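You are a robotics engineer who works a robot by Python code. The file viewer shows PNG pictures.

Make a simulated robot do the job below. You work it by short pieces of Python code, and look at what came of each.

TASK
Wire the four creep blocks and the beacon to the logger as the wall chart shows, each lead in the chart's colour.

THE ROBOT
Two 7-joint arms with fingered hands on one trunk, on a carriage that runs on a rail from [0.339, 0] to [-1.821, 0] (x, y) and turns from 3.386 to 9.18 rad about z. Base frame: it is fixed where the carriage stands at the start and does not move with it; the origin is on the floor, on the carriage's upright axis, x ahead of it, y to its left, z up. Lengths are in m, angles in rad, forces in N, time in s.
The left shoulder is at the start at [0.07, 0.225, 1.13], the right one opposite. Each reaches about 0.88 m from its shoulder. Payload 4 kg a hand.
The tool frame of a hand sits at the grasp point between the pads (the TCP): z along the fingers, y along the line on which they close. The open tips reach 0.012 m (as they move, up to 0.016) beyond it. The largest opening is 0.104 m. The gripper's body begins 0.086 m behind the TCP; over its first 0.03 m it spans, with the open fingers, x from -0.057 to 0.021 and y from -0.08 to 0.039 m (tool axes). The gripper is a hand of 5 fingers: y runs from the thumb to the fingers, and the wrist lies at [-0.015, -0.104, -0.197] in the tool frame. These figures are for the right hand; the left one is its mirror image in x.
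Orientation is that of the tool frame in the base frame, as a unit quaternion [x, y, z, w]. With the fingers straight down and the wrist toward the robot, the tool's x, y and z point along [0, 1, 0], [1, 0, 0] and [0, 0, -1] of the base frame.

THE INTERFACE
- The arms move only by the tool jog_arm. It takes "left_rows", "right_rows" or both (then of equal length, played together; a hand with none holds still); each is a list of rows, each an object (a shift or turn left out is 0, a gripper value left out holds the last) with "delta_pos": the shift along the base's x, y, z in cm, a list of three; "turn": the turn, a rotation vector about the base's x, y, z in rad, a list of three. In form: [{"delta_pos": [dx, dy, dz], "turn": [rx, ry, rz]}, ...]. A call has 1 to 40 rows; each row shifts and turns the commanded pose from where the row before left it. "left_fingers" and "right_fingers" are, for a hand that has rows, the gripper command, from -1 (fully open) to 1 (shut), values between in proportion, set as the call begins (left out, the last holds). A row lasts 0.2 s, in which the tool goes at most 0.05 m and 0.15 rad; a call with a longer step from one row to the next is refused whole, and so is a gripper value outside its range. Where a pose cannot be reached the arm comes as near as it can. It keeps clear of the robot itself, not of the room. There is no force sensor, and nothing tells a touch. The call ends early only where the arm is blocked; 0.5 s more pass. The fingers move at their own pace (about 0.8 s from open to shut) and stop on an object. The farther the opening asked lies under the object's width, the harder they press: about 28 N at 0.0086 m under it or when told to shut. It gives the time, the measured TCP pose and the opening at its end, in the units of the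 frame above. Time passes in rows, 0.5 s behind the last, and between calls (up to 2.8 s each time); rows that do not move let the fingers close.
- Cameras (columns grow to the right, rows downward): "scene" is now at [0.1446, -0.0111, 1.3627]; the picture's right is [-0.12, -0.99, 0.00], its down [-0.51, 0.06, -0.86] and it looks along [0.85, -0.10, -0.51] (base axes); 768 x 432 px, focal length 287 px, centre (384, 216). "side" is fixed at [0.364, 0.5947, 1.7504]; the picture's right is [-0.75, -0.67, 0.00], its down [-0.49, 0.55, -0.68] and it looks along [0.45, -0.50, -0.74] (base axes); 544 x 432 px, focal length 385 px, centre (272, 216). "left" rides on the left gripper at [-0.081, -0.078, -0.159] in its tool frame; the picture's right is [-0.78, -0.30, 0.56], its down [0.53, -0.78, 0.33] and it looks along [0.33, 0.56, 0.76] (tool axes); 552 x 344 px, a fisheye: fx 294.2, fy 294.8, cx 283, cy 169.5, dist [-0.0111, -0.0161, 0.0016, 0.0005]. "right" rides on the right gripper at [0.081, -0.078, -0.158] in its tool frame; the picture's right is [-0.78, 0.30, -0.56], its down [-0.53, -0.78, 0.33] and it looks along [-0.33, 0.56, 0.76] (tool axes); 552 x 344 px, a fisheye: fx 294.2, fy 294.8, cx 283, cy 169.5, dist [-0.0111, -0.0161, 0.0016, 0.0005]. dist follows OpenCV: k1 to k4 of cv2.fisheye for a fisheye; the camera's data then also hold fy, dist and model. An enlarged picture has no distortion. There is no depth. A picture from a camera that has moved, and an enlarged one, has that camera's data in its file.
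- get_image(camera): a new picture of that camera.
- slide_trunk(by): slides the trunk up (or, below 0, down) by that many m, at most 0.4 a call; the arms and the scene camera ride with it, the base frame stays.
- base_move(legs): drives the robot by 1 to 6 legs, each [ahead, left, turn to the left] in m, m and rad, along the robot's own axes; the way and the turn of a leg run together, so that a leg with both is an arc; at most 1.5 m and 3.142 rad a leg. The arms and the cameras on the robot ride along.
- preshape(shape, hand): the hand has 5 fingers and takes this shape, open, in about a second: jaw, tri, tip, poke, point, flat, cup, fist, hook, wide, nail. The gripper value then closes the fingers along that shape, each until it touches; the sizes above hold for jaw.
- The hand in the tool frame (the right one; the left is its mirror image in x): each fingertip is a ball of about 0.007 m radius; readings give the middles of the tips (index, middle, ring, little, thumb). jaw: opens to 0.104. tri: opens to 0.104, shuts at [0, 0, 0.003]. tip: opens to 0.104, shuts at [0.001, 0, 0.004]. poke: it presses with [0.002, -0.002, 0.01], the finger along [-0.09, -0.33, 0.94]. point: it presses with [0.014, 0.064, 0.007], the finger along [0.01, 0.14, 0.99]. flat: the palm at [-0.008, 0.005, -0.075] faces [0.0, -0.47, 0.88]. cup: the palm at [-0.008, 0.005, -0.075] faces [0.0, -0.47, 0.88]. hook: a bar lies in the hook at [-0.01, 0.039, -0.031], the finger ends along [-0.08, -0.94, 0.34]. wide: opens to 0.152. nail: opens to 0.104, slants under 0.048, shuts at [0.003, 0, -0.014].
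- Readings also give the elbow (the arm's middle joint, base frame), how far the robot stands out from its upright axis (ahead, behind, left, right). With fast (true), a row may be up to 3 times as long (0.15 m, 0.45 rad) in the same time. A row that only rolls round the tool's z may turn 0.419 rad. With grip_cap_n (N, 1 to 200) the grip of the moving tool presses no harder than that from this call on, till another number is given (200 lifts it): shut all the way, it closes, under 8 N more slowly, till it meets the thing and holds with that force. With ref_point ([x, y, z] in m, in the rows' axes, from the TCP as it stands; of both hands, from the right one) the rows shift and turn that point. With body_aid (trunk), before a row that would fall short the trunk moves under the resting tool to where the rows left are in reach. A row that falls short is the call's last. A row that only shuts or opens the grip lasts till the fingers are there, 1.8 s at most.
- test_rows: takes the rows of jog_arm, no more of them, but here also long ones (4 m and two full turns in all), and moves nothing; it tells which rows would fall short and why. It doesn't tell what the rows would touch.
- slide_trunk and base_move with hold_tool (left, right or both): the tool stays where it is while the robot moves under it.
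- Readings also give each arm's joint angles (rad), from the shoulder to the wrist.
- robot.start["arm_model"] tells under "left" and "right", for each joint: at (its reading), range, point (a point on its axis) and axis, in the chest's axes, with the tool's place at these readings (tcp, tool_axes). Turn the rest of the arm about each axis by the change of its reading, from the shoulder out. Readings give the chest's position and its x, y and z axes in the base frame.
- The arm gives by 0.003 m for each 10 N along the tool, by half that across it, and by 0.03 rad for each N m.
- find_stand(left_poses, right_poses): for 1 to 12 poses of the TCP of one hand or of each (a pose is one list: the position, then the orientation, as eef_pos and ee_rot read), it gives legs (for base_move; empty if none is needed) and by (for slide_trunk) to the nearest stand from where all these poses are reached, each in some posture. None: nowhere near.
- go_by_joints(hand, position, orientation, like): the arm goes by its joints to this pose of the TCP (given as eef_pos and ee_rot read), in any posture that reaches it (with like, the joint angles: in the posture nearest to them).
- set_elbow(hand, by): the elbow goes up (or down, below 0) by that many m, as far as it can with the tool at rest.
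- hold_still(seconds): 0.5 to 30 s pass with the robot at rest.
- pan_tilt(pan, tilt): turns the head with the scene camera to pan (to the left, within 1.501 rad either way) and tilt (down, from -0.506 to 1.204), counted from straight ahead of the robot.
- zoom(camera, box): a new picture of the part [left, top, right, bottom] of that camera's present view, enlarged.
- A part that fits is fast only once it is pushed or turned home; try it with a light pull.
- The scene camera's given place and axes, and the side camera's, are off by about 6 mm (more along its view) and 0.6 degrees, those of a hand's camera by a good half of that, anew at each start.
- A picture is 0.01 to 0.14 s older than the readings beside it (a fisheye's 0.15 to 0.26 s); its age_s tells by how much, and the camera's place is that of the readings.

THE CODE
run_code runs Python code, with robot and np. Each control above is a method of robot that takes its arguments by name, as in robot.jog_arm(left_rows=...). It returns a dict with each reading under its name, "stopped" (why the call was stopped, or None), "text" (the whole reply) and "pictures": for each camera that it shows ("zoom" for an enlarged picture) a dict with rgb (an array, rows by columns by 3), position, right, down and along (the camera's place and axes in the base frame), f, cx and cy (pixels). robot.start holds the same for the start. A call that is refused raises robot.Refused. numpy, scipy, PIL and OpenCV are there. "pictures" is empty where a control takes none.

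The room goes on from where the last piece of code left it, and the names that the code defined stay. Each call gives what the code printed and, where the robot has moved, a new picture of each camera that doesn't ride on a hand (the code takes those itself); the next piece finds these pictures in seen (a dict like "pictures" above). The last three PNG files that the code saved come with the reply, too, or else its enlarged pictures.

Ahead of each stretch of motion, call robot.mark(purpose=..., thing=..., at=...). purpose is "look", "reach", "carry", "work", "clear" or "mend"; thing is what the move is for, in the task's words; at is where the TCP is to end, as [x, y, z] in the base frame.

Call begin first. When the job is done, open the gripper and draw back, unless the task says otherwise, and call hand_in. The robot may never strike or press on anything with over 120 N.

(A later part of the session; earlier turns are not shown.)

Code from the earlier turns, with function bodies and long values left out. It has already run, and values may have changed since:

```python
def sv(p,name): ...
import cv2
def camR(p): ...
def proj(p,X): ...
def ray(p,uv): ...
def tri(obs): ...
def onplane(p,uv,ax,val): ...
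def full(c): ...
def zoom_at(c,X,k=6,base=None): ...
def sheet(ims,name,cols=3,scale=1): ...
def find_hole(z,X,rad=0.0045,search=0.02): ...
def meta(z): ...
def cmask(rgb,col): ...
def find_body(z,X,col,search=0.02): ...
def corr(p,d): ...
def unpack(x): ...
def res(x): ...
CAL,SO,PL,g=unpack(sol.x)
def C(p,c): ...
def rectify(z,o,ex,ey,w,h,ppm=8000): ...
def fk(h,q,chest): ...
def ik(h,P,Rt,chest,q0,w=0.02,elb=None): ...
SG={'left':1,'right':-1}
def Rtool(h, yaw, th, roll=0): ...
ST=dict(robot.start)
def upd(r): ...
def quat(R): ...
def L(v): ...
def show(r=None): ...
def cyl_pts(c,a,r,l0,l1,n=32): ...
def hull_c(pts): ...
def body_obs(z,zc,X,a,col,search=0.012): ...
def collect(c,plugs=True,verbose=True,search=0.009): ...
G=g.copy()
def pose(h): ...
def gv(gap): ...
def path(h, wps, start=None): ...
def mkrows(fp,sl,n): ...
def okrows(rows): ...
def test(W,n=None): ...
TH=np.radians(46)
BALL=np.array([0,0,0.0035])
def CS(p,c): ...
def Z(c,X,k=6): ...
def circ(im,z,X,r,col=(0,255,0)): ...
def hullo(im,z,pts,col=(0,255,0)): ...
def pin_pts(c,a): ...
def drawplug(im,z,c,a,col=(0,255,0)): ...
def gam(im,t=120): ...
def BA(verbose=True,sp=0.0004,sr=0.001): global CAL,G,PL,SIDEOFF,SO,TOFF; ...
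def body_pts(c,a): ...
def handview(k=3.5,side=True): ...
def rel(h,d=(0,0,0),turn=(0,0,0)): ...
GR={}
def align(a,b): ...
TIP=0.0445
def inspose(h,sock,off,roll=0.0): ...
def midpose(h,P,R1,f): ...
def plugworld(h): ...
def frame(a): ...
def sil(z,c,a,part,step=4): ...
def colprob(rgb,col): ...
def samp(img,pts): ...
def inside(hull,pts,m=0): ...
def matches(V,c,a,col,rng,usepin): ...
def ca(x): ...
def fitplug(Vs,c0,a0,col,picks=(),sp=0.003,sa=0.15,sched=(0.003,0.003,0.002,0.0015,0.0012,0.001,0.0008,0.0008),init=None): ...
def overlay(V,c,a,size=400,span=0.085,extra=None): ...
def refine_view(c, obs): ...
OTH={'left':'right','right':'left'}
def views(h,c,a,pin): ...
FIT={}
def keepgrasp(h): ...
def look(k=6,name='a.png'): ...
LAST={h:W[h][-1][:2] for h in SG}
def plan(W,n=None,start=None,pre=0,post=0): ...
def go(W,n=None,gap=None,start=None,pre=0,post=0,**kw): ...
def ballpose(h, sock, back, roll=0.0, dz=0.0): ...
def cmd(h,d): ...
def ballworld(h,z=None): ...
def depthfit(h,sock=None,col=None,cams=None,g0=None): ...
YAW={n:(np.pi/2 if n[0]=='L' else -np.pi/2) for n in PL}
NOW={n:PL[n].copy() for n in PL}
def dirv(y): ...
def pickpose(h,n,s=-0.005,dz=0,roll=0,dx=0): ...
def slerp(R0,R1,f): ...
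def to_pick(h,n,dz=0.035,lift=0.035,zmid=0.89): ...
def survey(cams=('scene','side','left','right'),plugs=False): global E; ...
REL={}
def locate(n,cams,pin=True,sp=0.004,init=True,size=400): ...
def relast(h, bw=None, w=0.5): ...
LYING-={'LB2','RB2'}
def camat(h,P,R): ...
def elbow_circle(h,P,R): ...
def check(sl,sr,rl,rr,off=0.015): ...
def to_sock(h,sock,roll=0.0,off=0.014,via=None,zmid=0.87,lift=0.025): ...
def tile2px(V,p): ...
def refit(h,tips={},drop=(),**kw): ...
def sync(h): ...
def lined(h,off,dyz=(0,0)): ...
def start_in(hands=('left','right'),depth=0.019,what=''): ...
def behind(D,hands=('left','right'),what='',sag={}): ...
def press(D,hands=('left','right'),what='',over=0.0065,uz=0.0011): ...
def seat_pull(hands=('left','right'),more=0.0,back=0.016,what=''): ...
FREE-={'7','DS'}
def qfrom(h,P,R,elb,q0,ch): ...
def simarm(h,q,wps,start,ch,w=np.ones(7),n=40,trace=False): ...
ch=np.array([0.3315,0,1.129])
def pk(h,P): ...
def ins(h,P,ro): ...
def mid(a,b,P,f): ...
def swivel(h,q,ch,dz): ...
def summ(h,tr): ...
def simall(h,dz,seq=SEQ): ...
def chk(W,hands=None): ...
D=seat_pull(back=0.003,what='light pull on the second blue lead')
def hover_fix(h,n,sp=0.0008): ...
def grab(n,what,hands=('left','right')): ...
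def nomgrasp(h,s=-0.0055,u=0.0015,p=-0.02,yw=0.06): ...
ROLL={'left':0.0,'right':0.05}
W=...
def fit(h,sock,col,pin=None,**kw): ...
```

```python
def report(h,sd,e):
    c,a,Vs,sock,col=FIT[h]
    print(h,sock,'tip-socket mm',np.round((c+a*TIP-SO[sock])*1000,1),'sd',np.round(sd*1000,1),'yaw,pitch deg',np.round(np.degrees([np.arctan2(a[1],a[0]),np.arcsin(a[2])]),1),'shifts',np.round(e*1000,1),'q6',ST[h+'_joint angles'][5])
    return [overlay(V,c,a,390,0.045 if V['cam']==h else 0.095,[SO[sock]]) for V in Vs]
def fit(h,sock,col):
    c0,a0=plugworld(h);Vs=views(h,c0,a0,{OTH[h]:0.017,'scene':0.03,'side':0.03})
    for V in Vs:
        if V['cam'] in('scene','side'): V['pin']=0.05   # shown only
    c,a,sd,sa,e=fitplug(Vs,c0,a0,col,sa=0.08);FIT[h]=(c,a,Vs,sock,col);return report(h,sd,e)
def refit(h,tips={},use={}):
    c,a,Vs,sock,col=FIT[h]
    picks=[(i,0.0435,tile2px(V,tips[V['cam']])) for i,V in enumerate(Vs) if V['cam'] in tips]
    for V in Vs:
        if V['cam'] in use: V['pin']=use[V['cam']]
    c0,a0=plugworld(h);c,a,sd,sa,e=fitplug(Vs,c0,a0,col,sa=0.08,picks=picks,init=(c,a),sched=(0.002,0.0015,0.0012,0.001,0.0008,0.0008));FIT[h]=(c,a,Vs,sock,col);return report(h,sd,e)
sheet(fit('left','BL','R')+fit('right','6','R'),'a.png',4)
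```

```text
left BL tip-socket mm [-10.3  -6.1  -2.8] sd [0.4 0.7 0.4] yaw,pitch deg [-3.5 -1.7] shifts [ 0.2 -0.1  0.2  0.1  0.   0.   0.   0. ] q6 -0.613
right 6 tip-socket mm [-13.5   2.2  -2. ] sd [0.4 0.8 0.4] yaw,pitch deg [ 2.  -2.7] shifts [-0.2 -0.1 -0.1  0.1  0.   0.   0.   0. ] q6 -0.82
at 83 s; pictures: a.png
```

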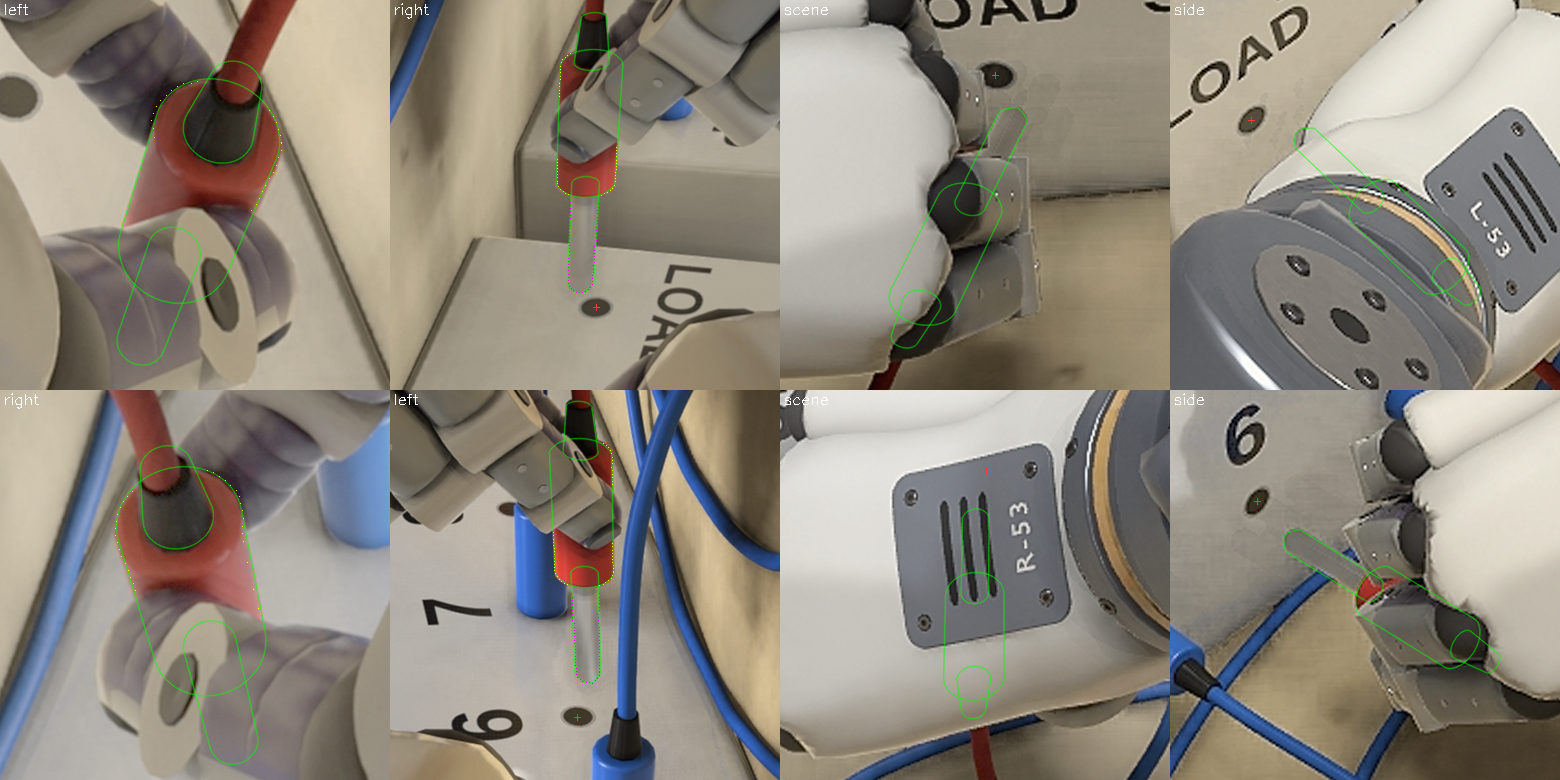

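```python
w='first red lead into B LOAD and logger 6'
D=start_in(depth=0.015,what=w)
if max(D[h][0] for h in SG)<0.021: D=behind(D,what=w)
look()
```

```text
left err mm [-1.3 -0.6  0.9] mrad [-2. -3. -6.] gap 0.0048 elb [0.6169, 0.4758, 1.0421] tips [-0.0017, 0.0119, 0.0057] [-0.0012, -0.0109, 0.003]
right err mm [-2.2  2.2  0.9] mrad [-4.  4.  5.] gap 0.0109 elb [0.6934, -0.2624, 0.9579] tips [0.0009, 0.0117, 0.0041] [0.0007, -0.0113, 0.0013]
t 85.6 out [0.733, 2.373, 0.545, 0.34] chest [0.3302, -0.0011, 1.128]
seen {'scene': 8, 'side': 7, 'left': 3, 'right': 2}
left BL body to panel mm 17.6 sd 0.5 yaw,pitch [-0.3  0.6] yz [-0.1 -0.2] tips from rear face [10.2  1.8  3.1]
right 6 body to panel mm 15.7 sd 0.5 yaw,pitch [-0.8 -0. ] yz [ 0.3 -0.2] tips from rear face [10.6  0.1  2.6]
left err mm [ 0.6 -1.3 -0.1] mrad [-1. -3.  2.] gap 0.02 elb [0.6082, 0.4834, 1.0476] tips [0.0002, 0.0167, 0.0042] [0.0, -0.018, 0.0028]
right err mm [-1.1  1.3  1.2] mrad [-2.  1. -0.] gap 0.0192 elb [0.6856, -0.2704, 0.9491] tips [-0.0002, 0.0163, 0.0036] [0.0, -0.0163, 0.0033]
t 87.9 out [0.717, 2.373, 0.555, 0.346] chest [0.3301, 0.0004, 1.1284]
seen {'scene': 8, 'side': 11, 'left': 3, 'right': 3}
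left BL body to panel mm 15.8 sd 0.6 yaw,pitch [-0.4  1. ] yz [ 0.3 -0.7] tips from rear face [-8.8 -0.5  1.1]
right 6 body to panel mm 15.1 sd 0.6 yaw,pitch [0.2 0.8] yz [-0.2 -0.6] tips from rear face [-6.9  1.   0.9]
at 88 s; pictures: scene, side, a.png
```

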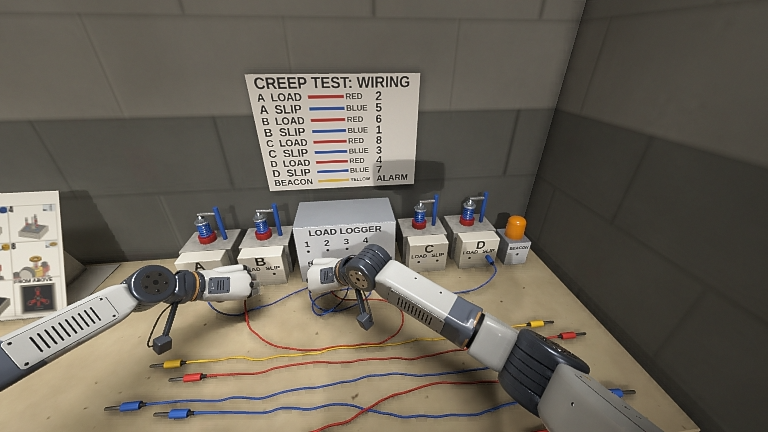

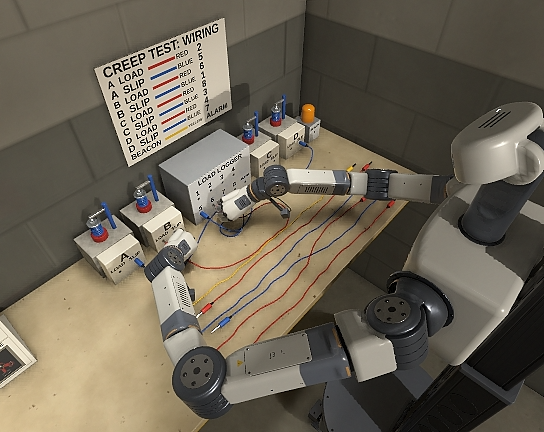

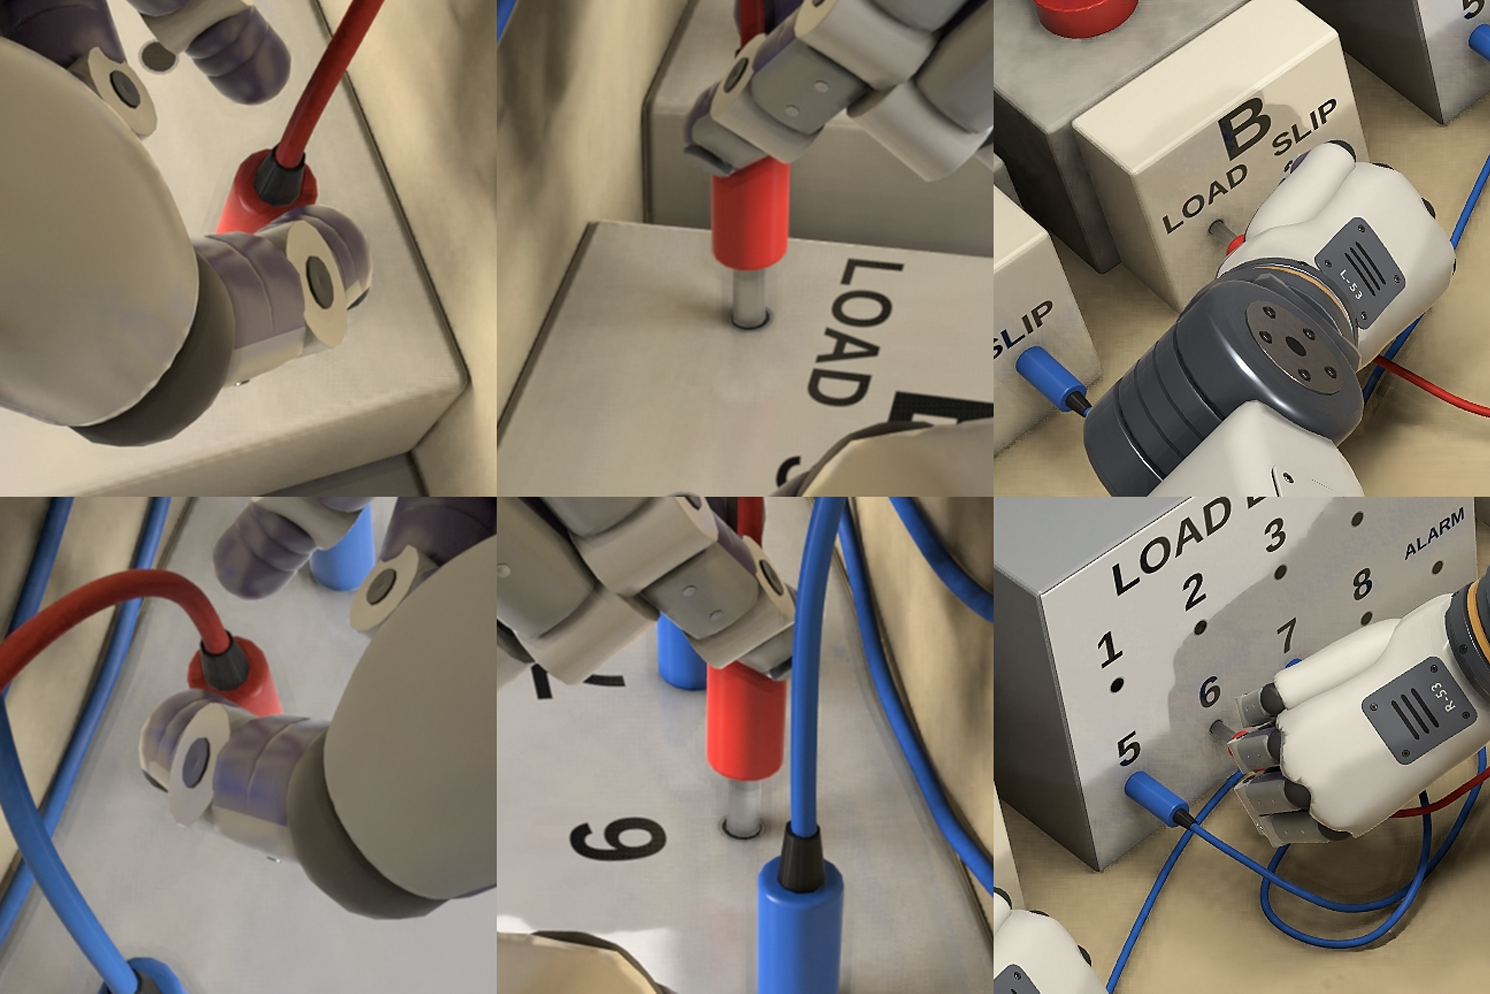

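```python
D=press(D,what=w,over=0.0125);look()
```

```text
left err mm [-10.2  -2.    4. ] mrad [-1.  6. -7.] gap 0.0065 elb [0.6279, 0.4661, 1.043] tips [-0.0019, 0.0071, 0.0024] [-0.0028, -0.01, 0.0033]
right err mm [-10.6   3.    2.7] mrad [-3.  5.  1.] gap 0.0044 elb [0.6943, -0.2566, 0.9641] tips [0.002, 0.0077, 0.0045] [0.0026, -0.01, 0.0029]
t 90.8 out [0.737, 2.373, 0.536, 0.331] chest [0.326, -0.0011, 1.1288]
seen {'scene': 6, 'side': 7, 'left': 3, 'right': 2}
left BL body to panel mm -1.2 sd 0.7 yaw,pitch [-0.   0.8] yz [ 0.3 -0.4] tips from rear face [-2.9 -0.4  4. ]
right 6 body to panel mm -1.0 sd 0.7 yaw,pitch [-0.3  0.6] yz [-0.  -0.1] tips from rear face [-1.5  1.6  2.7]
at 91 s; pictures: scene, side, a.png
```

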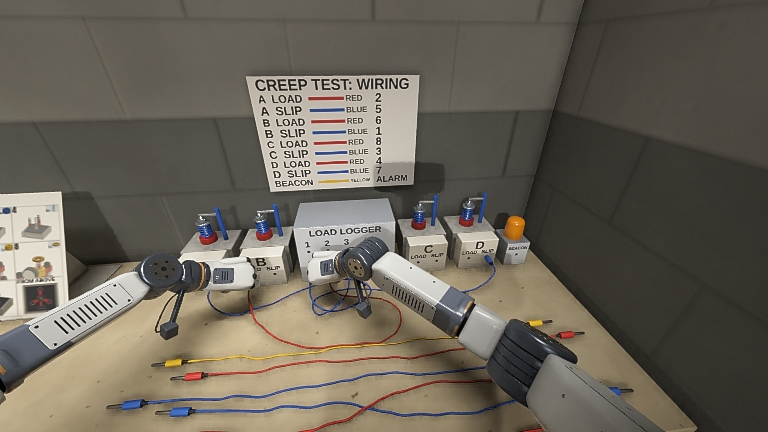

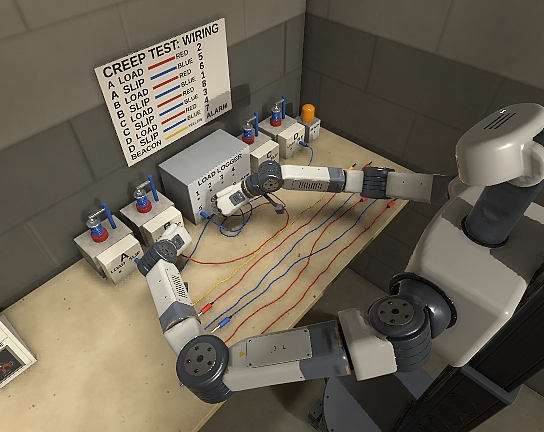

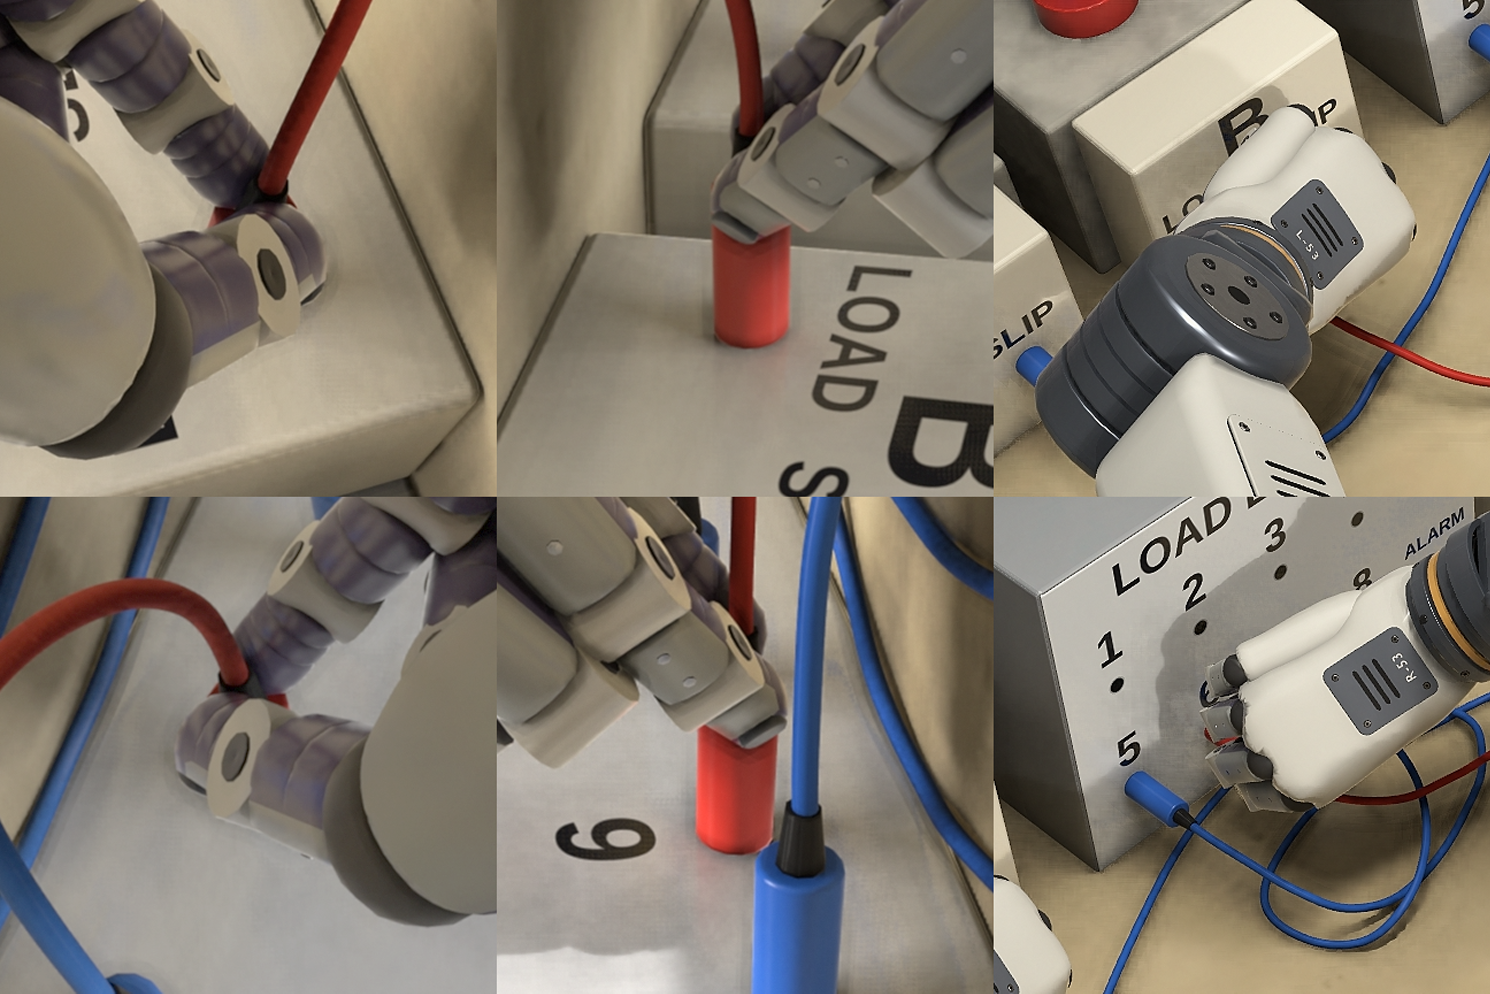

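```python
D=seat_pull(back=0.0165,what='light pull on the first red lead');FREE-={'BL','6'}
ims=locate('LY',['scene','side'])+locate('RY',['scene'])
sheet(ims+D['left'][1][1:]+D['right'][1][1:],'a.png',5,0.8)
W={'left':to_pick('left','LY'),'right':to_pick('right','RY')};chk(W)
keep=dict(LAST);w1=W['right']+[pickpose('right','RY')];q,_=simarm('right',ST['right_joint angles'],w1,LAST['right'],ch);LAST['right']=w1[-1];GR['right']=nomgrasp('right')
for dz in (0,-0.03):
  q1=swivel('right',q,ch,dz) if dz else q
  for ro,via in [(0.6,[([0.99,-0.41,0.875],0.45),([1.02,-0.465,0.87],0.9)]),(0.75,[([0.99,-0.41,0.875],0.45),([1.02,-0.465,0.87],0.9)]),(0.6,[([0.99,-0.42,0.875],0.3),([1.025,-0.475,0.865],0.8)])]:
    w2=to_sock('right','BE',ro,via=via);q2,t=simarm('right',q1,w2,LAST['right'],ch,trace=True);print(dz,ro,summ('right',t),t[-1,:3],np.abs(t[:,1]).argmax())
LAST.update(keep)
```

```text
left err mm [ 0.8 -1.4  1.3] mrad [-2. -3. -1.] gap 0.0048 elb [0.6211, 0.4712, 1.0403] tips [-0.0013, 0.0097, 0.0038] [0.0, -0.0102, 0.0026]
right err mm [-1.9  1.2  0.3] mrad [-3. -1.  2.] gap 0.0042 elb [0.6912, -0.2646, 0.9589] tips [0.0017, 0.0094, 0.0042] [0.0004, -0.0095, 0.0033]
t 91.9 out [0.732, 2.373, 0.544, 0.339] chest [0.3324, -0.0003, 1.1297]
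seen {'scene': 8, 'side': 8, 'left': 3, 'right': 3}
left BL body to panel mm -1.2 sd 0.6 yaw,pitch [-0.2  0.9] yz [ 0.4 -0.6] tips from rear face [-7.9  0.   1.7]
right 6 body to panel mm -0.6 sd 0.6 yaw,pitch [-0.3  0.5] yz [ 0.3 -0.2] tips from rear face [-8.3 -0.5  0.1]
LY at [0.8735 0.3696 0.8082] moved mm [ 0.3 -1.   0. ] yaw 89.8 shifts [ 0.  -0.3  0.2  0.2]
RY at [ 0.8737 -0.4197  0.8081] moved mm [-0.2  2.5  0. ] yaw -90.0 shifts [-0. -0.]
left elb |y|max 0.514 zmin 1.030 x@ 0.59 q4max 2.02 q3 -1.59 q5 0.25..1.98 q7 -1.82..0.72 q6 -1.69..end -1.69 end elb [0.5874 0.4928 1.0303]
right elb |y|max 0.472 zmin 0.917 x@ 0.59 q4max 2.02 q3 -1.02 q5 -0.00..0.82 q7 -0.99..0.27 q6 -1.62..end -1.62 end elb [ 0.5208 -0.4722  0.9273]
0 0.6 elb |y|max 0.500 zmin 0.920 x@ 0.51 q4max 1.98 q3 -0.80 q5 -0.04..1.35 q7 -2.07..0.31 q6 -1.61..end -1.07 [ 0.5802 -0.4922  1.0166] 33
0 0.75 elb |y|max 0.496 zmin 0.920 x@ 0.51 q4max 1.98 q3 -0.86 q5 -0.04..1.18 q7 -1.98..0.31 q6 -1.61..end -1.07 [ 0.5815 -0.4919  1.0181] 35
0 0.6 elb |y|max 0.499 zmin 0.919 x@ 0.51 q4max 1.98 q3 -0.80 q5 -0.04..1.35 q7 -2.07..0.31 q6 -1.61..end -1.07 [ 0.5804 -0.4923  1.017 ] 32
-0.03 0.6 elb |y|max 0.492 zmin 0.889 x@ 0.50 q4max 1.98 q3 -0.67 q5 -0.12..1.28 q7 -2.09..0.18 q6 -1.60..end -1.12 [ 0.5812 -0.4852  1.0026] 33
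-0.03 0.75 elb |y|max 0.488 zmin 0.889 x@ 0.50 q4max 1.98 q3 -0.73 q5 -0.12..1.12 q7 -2.01..0.18 q6 -1.60..end -1.12 [ 0.5818 -0.4852  1.0034] 35
-0.03 0.6 elb |y|max 0.490 zmin 0.889 x@ 0.50 q4max 1.98 q3 -0.68 q5 -0.13..1.28 q7 -2.09..0.18 q6 -1.60..end -1.12 [ 0.5813 -0.4853  1.003 ] 33
at 92 s; pictures: scene, side, a.png
```

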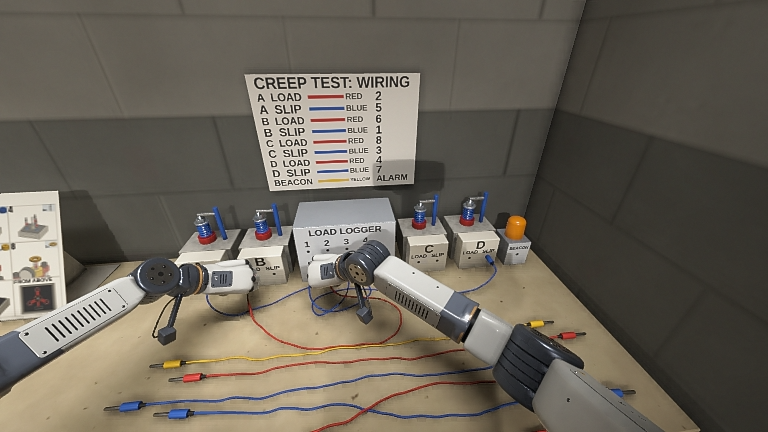

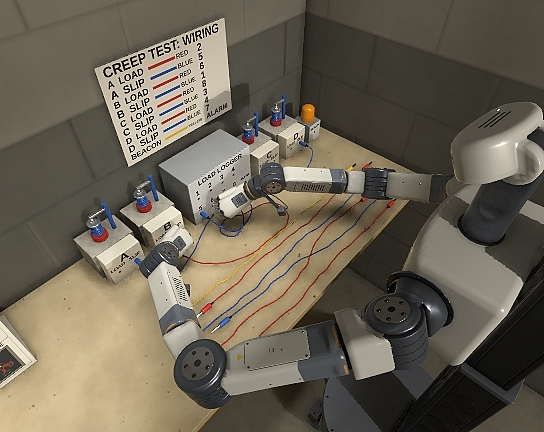

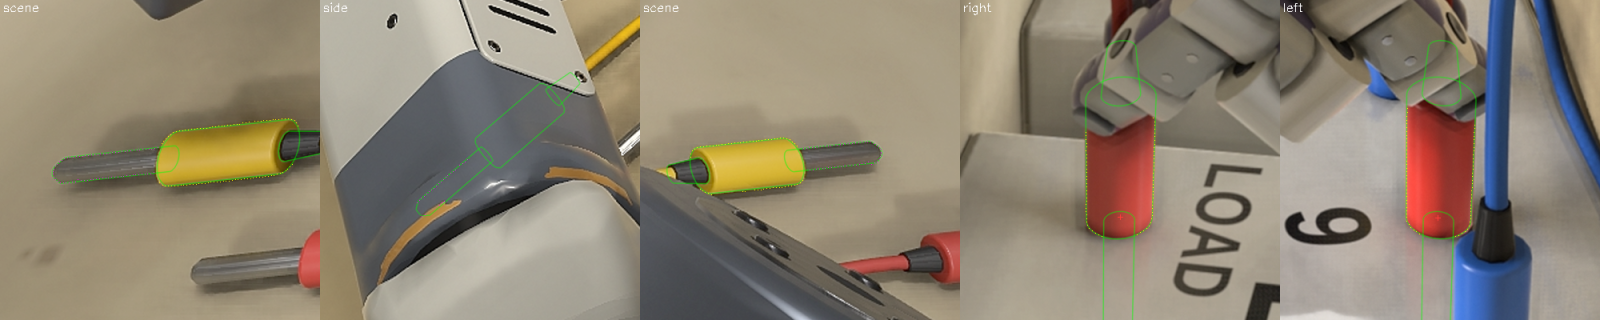

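```python
robot.mark(purpose='reach',thing='plugs of the yellow lead',at=L(W['left'][-1][0]))
go(W,n=16,gap=0.022,start=dict(LAST),pre=1)
survey()
def hoverlook(n):
    keep={k:(NOW[k].copy(),YAW[k]) for k in('L'+n,'R'+n)}
    ims=[hover_fix('left','L'+n),hover_fix('right','R'+n)]
    for k,v in keep.items(): NOW[k],YAW[k]=v
    sheet([np.hstack([ims[i],gam(cv2.resize(full(h)['rgb'],(642,400)))]) for i,h in enumerate(SG)],'a.png',1)
hoverlook('Y')
```

```text
left err mm [ 0.1 -0.4 -0.6] mrad [-3. -6. -1.] gap 0.0215 elb [0.5917, 0.4957, 1.0352] tips [-0.0001, 0.0181, 0.0037] [0.0001, -0.0188, 0.0037]
right err mm [ 0.7  2.  -1.5] mrad [ 4. -7.  5.] gap 0.0222 elb [0.5186, -0.47, 0.9272] tips [-0.0003, 0.0183, 0.0037] [-0.0003, -0.0191, 0.0031]
t 96.4 out [0.59, 2.373, 0.566, 0.55] chest [0.3305, -0.0014, 1.1303]
seen {'scene': 12, 'side': 12, 'left': 1, 'right': 2}
LY moved [-0.2 -0.6 -0.1] yaw 89.7 shift [ 0.6 -0.6] tips-cmd [ 0.  -0.2 -0.1] n 101
RY moved [ 0.2  0.4 -0. ] yaw -90.0 shift [-1.  -1.2] tips-cmd [1.3 0.9 0.7] n 79
at 96 s; pictures: scene, side, a.png
```

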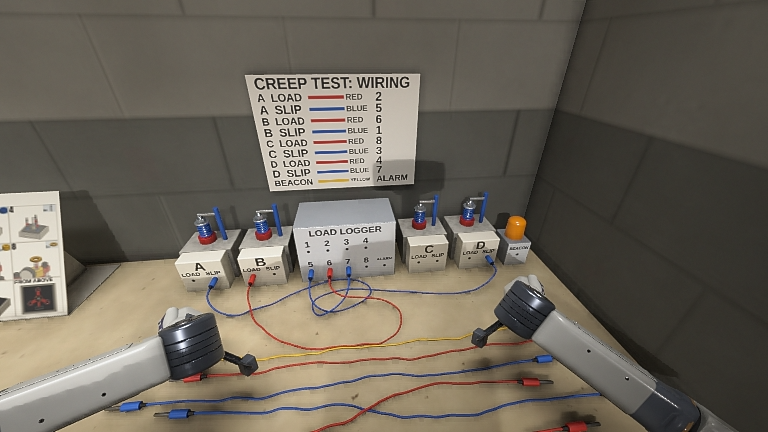

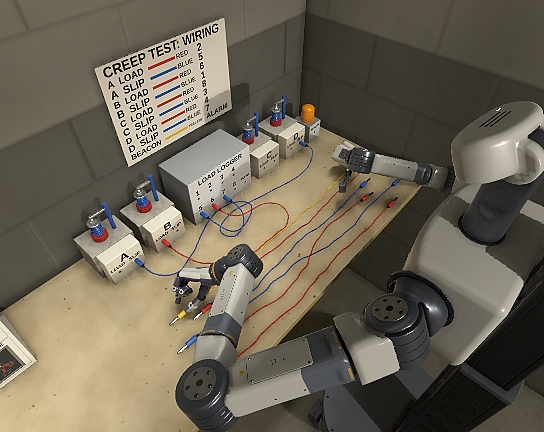

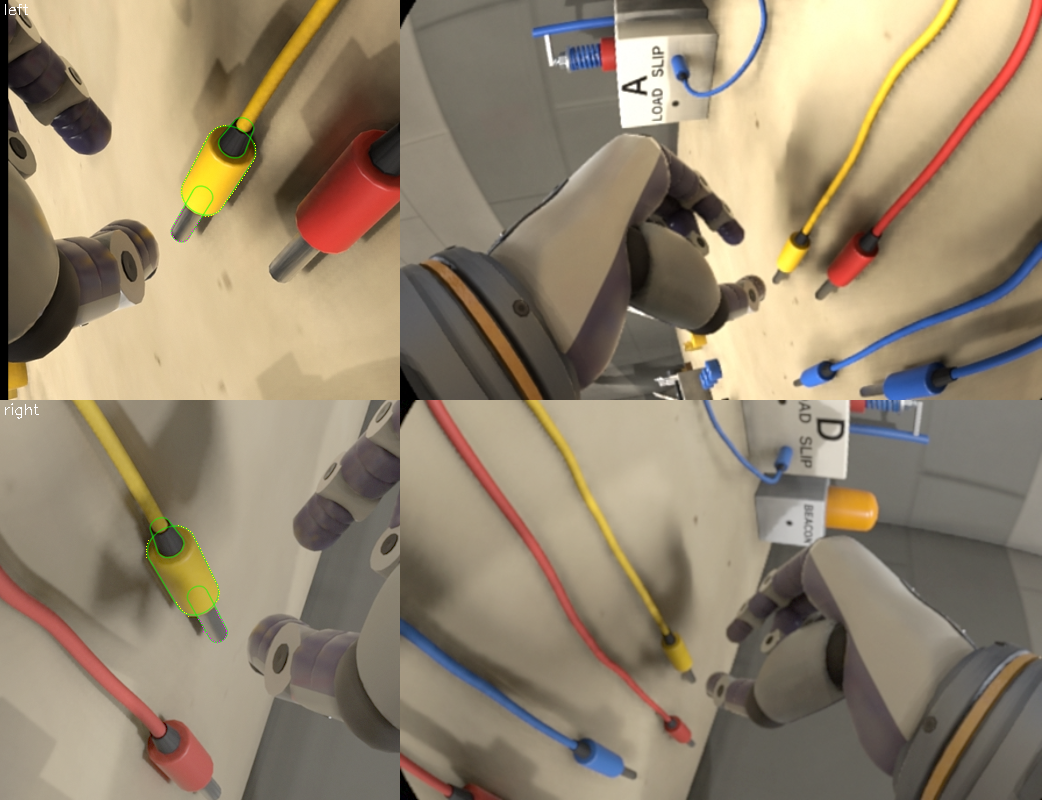

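```python
def grab(n,what,hands=('left','right'),gap=None):
    N={h:('L' if h=='left' else 'R')+n for h in hands}
    for h in hands: hover_fix(h,N[h]);relast(h,REL[h],0.9)
    W={h:[pickpose(h,N[h],dz=-0.0003)] for h in hands}
    robot.mark(purpose='reach',thing=what,at=L(W[hands[0]][-1][0]))
    go(W,n=4,start=dict(LAST),gap=gap)
    go({h:[LAST[h]] for h in hands},n=1,gap=0.0,start=dict(LAST),grip_cap_n=16)
    for h in hands: LYING.discard(N[h]);GR[h]=nomgrasp(h,yw=0.03)
    sheet([gam(Z(h,pose(h)[0],3.5)['rgb']) for h in SG],'a.png',2,1)
grab('Y','plugs of the yellow lead',gap=0.0185)
ROLL={'left':0.2,'right':0.6}
W={'left':to_sock('left','AM',ROLL['left'],via=[([0.89,0.24,0.885],0.3),([0.95,-0.02,0.885],0.8)]),'right':to_sock('right','BE',0.6,via=[([0.985,-0.405,0.875],0.45),([1.015,-0.465,0.872],0.9)])}
chk(W);test(W)
```

```text
LY moved [-0.3 -0.6 -0.1] yaw 89.7 shift [ 0.6 -0.6] tips-cmd [ 0.  -0.2 -0.1] n 101
RY moved [ 0.2  0.4 -0. ] yaw -90.0 shift [-1.  -1.2] tips-cmd [1.3 0.9 0.7] n 78
left err mm [-1.1 -1.8  0.9] mrad [ 1. -5. -2.] gap 0.0173 elb [0.5917, 0.4889, 1.0248] tips [-0.0005, 0.0161, 0.0037] [-0.0003, -0.0168, 0.0031]
right err mm [-1.  -0.1  1.2] mrad [-5.  1.  3.] gap 0.0168 elb [0.5112, -0.4702, 0.9177] tips [0.0007, 0.0157, 0.0045] [-0.0006, -0.0169, 0.0029]
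t 97.7 out [0.587, 2.373, 0.56, 0.549] chest [0.3313, -0.0004, 1.1296]
left err mm [-0.4 -1.3  1.8] mrad [-0. -6. -3.] gap 0.007 elb [0.5917, 0.4889, 1.0248] tips [-0.0013, 0.0108, 0.0043] [0.0005, -0.0137, 0.003]
right err mm [-0.9  0.1  1.6] mrad [-5. -1.  6.] gap 0.0039 elb [0.5112, -0.4702, 0.9177] tips [0.0004, 0.0118, 0.0048] [-0.0001, -0.0126, 0.0047]
t 98.4 out [0.587, 2.373, 0.56, 0.549] chest [0.3313, -0.0003, 1.1296]
left elb |y|max 0.494 zmin 1.027 x@ 0.59 q4max 2.12 q3 -1.60 q5 0.22..0.98 q7 -0.65..0.79 q6 -1.68..end -0.69 end elb [0.7323 0.2569 1.0561]
right elb |y|max 0.506 zmin 0.923 x@ 0.52 q4max 1.98 q3 -0.82 q5 -0.04..1.34 q7 -2.03..0.33 q6 -1.61..end -1.03 end elb [ 0.5768 -0.495   1.0182]
every row is in reach
left fingertips at the last pose, as now bent (base frame): [[1.027, -0.1, 0.835], [0.991, -0.097, 0.887], [0.997, -0.096, 0.904], [1.002, -0.099, 0.915], [1.026, -0.078, 0.842]]
right fingertips at the last pose, as now bent (base frame): [[1.023, -0.476, 0.832], [0.989, -0.461, 0.881], [0.995, -0.455, 0.896], [1.0, -0.449, 0.907], [1.024, -0.494, 0.846]]
at 99 s; pictures: scene, side, a.png
```

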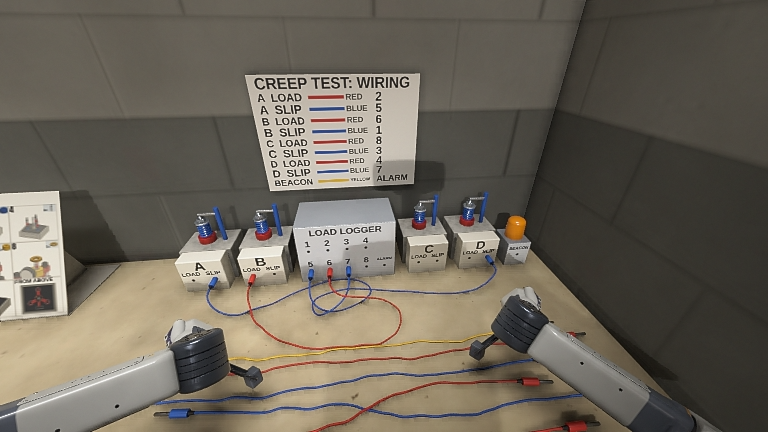

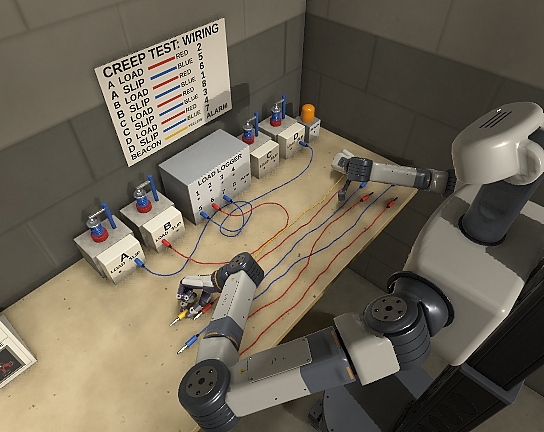

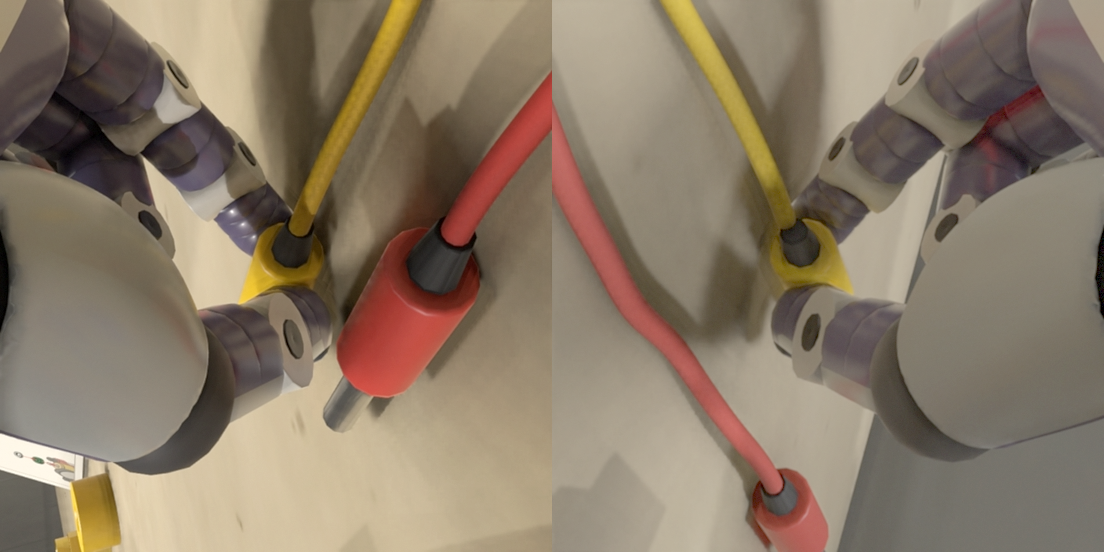

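```python
robot.mark(purpose='carry',thing='yellow lead to ALARM and the beacon',at=L(W['left'][-1][0]))
go(W,n=19,start=dict(LAST),pre=1)
survey()
sheet(fit('left','AM','Y')+fit('right','BE','Y'),'a.png',4)
```

```text
left err mm [-1.3 -3.7  1.5] mrad [-2.  0. -1.] gap 0.0 elb [0.7322, 0.2525, 1.0518] tips [-0.0024, 0.0023, 0.0038] [0.0016, -0.0054, 0.002]
right err mm [-2.8  1.6 -1.6] mrad [-4. -7. -2.] gap 0.0 elb [0.5735, -0.4945, 1.0165] tips [0.002, 0.0042, 0.0035] [-0.001, -0.0057, 0.0036]
t 103.8 out [0.709, 2.373, 0.324, 0.568] chest [0.3313, -0.0004, 1.1301]
seen {'scene': 5, 'side': 11, 'left': 4, 'right': 4}
left AM tip-socket mm [-15.3  -3.8   1.5] sd [3.  4.7 4.7] yaw,pitch deg [-0.1 -0. ] shifts [0. 0. 0. 0. 0. 0. 0. 0.] q6 -0.703
right BE tip-socket mm [-16.7   1.6  -0.4] sd [1.7 3.8 0.8] yaw,pitch deg [-0.1  1.8] shifts [-0.  0.  0.  0.  0.  0.  0.  0.] q6 -1.028
at 104 s; pictures: scene, side, a.png
```

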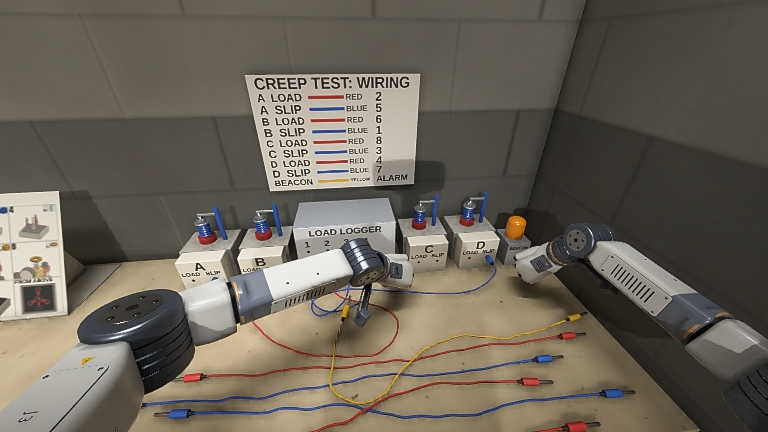

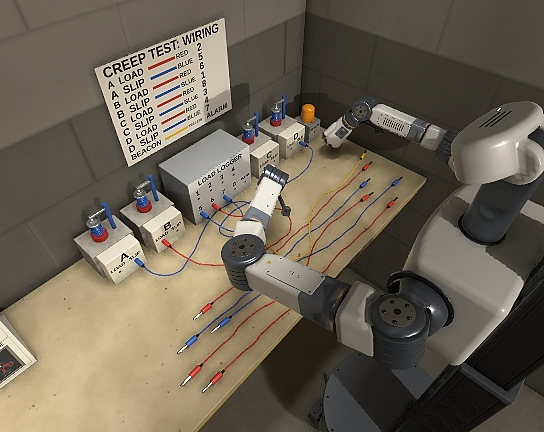

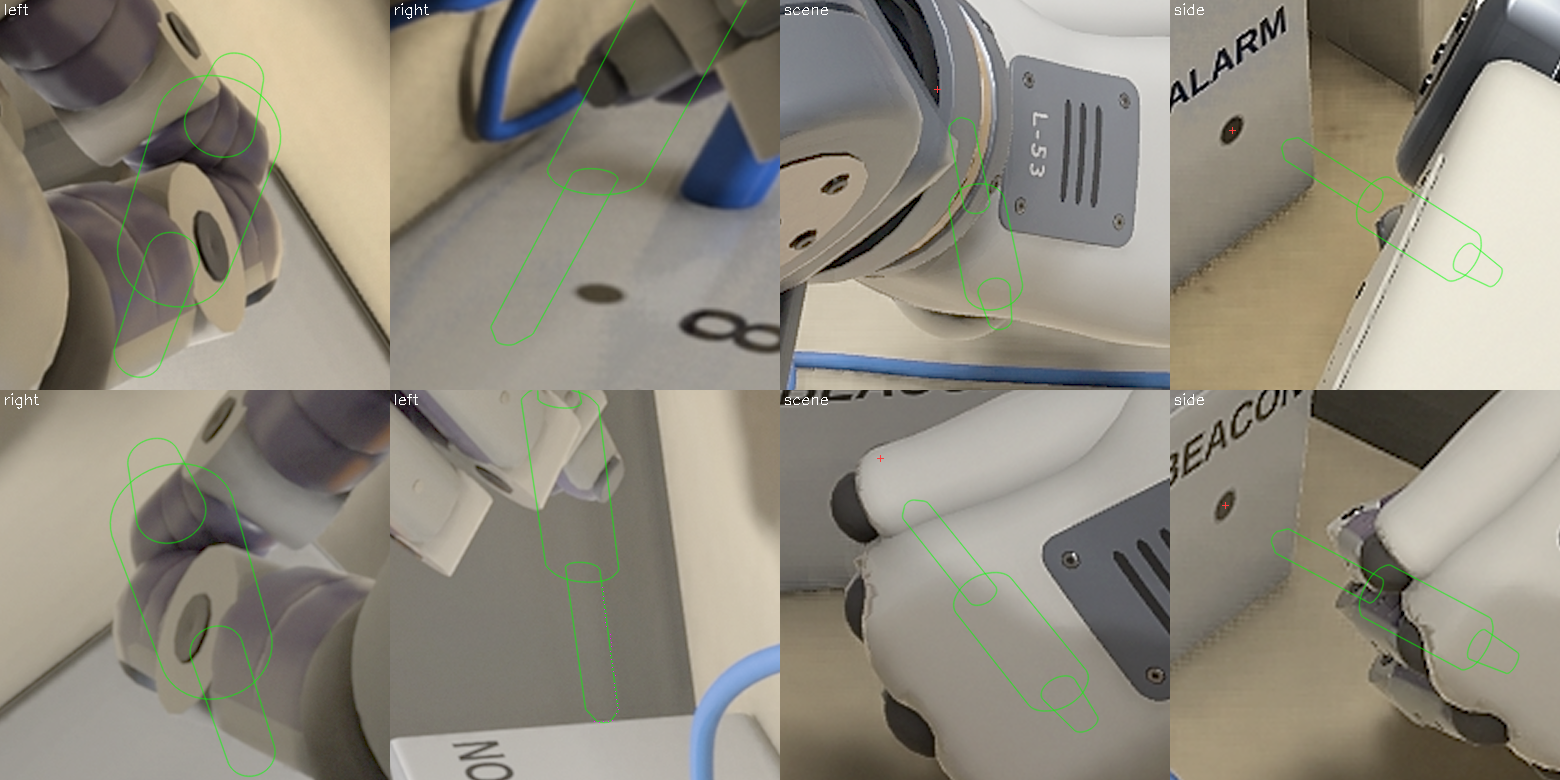

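```python
sc=CS(full('scene'),'scene')
a1=onplane(sc,(346,311),2,G[4]);a2=onplane(sc,(574,317),2,G[4]);print(a1,a2)
ims=[gam(Z('scene',a1,4)['rgb']),gam(Z('scene',a2,4)['rgb']),gam(Z('scene',[0.82,0.0,0.8],2.5)['rgb']),gam(cv2.resize(full('left')['rgb'],(693,432)))]
sheet(ims,'a.png',2);show()
```

```text
[0.9676 0.0201 0.8081] [ 0.8809 -0.5222  0.8081]
left tcp [ 1.022  -0.0949  0.8448] gap 0.0 q [ 1.344  0.159 -1.576  1.23   0.967 -0.703 -0.644] elb [0.7322 0.2525 1.0518]
right tcp [ 1.02   -0.4816  0.8412] gap 0.0 q [ 0.93   0.953 -0.813  1.201  1.326 -1.028 -2.018] elb [ 0.5735 -0.4945  1.0165]
t 103.8 out [0.709, 2.373, 0.324, 0.568] chest [0.3313, -0.0004, 1.1301]
at 104 s; pictures: a.png
```

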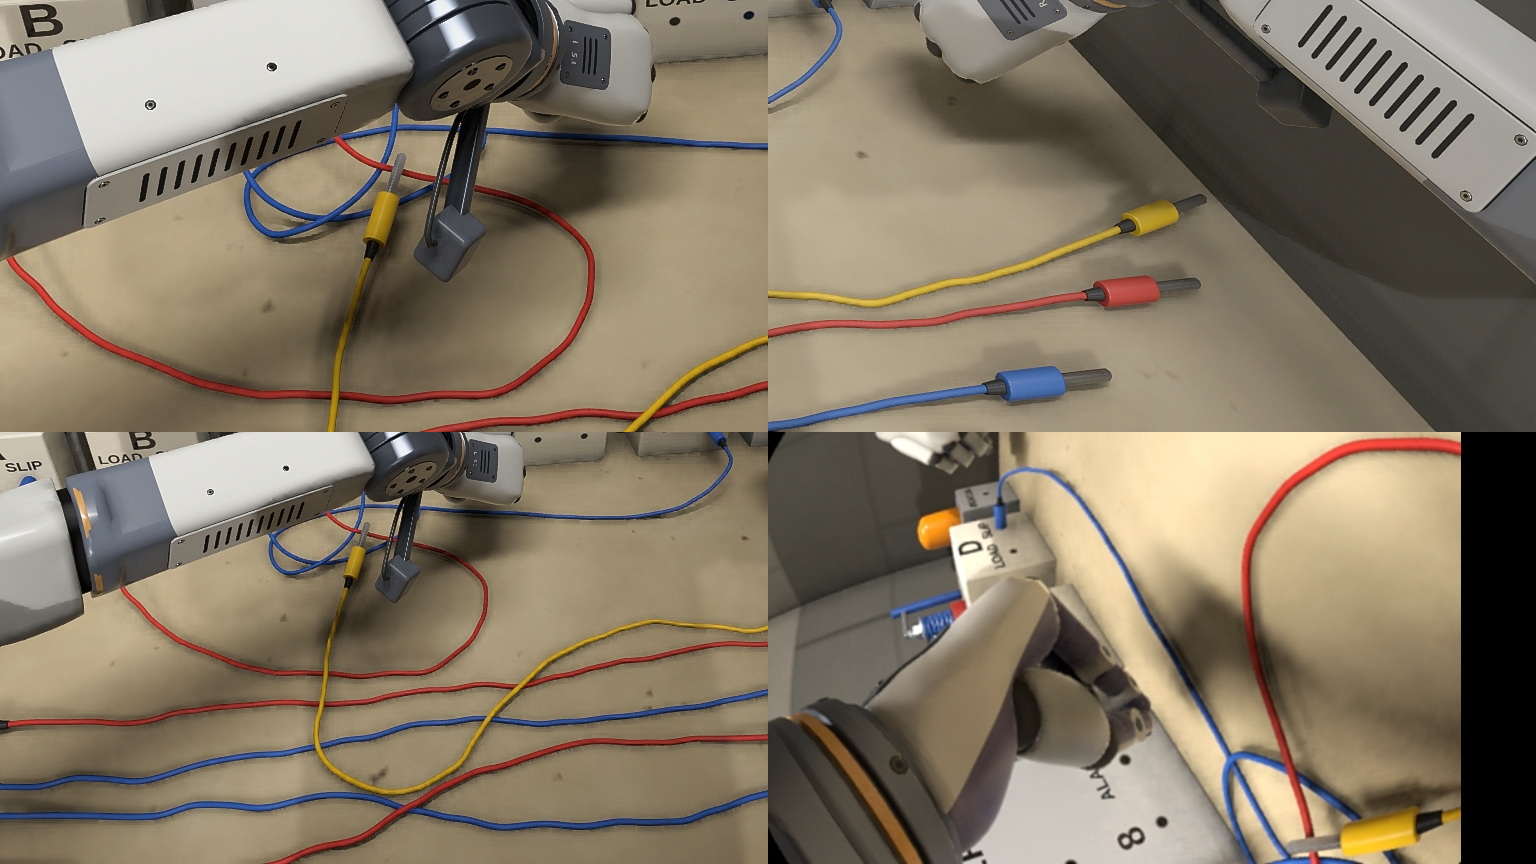

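```python
def colprob(rgb,col):
    f=rgb.astype(np.float32)+4;R_,G_,B_=f[...,0],f[...,1],f[...,2]
    if col=='B': v=(B_-R_)/(B_+R_)/0.40
    elif col=='R': v=((R_-G_)/(R_+G_)-0.06)/0.45
    else: v=np.minimum(((G_-B_)/(G_+B_)-0.10)/0.36,(0.42-(R_-G_)/(R_+G_))/0.2)
    return np.clip(v,0,1)
lf=CS(full('left'),'left')
c0,er=tri([(sc,(345.5,312)),(lf,((1378-768)/1.2555,(832-432)/1.2555))]);t0,e2=tri([(sc,(349.5,297)),(lf,((1290-768)/1.2555,(847-432)/1.2555))]);print(c0,er,t0,e2)
a0=(t0-c0)/np.linalg.norm(t0-c0)
Vs=[dict(cam=cam,z=corr(Z(cam,c0+a0*0.01,k),refine_view(cam,E.get(cam))),pin=0.017,sd=0.0005) for cam,k in [('scene',6),('left',2.5),('right',6)] if Z(cam,c0,k) is not None]
c,a,sd,sa,e=fitplug(Vs[:2],c0,a0,'Y');print(c,a,sd,np.degrees([np.arctan2(a[1],a[0]),np.arcsin(a[2])]));LYc,LYa=c,a
ims=[overlay(V,c,a,520,0.15) for V in Vs]
NOW['RY']=a2.copy();YAW['RY']=np.radians(-75)
ims+=locate('RY',['scene','side'],size=520)
sheet(ims,'a.png',3)
```

```text
[0.9561 0.0207 0.8182] [0.0003 0.0003] [0.9931 0.0084 0.8293] [0.0016 0.0016]
[0.9539 0.0206 0.8202] [ 0.9214 -0.313   0.2302] [0.0004 0.0003 0.0006] [-18.764   13.3116]
RY at [ 0.8795 -0.5201  0.8081] moved mm [-1.4  2.2 -0. ] yaw -76.2 shifts [ 0.1 -0.  -0.1  0.2]
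at 104 s; pictures: a.png
```

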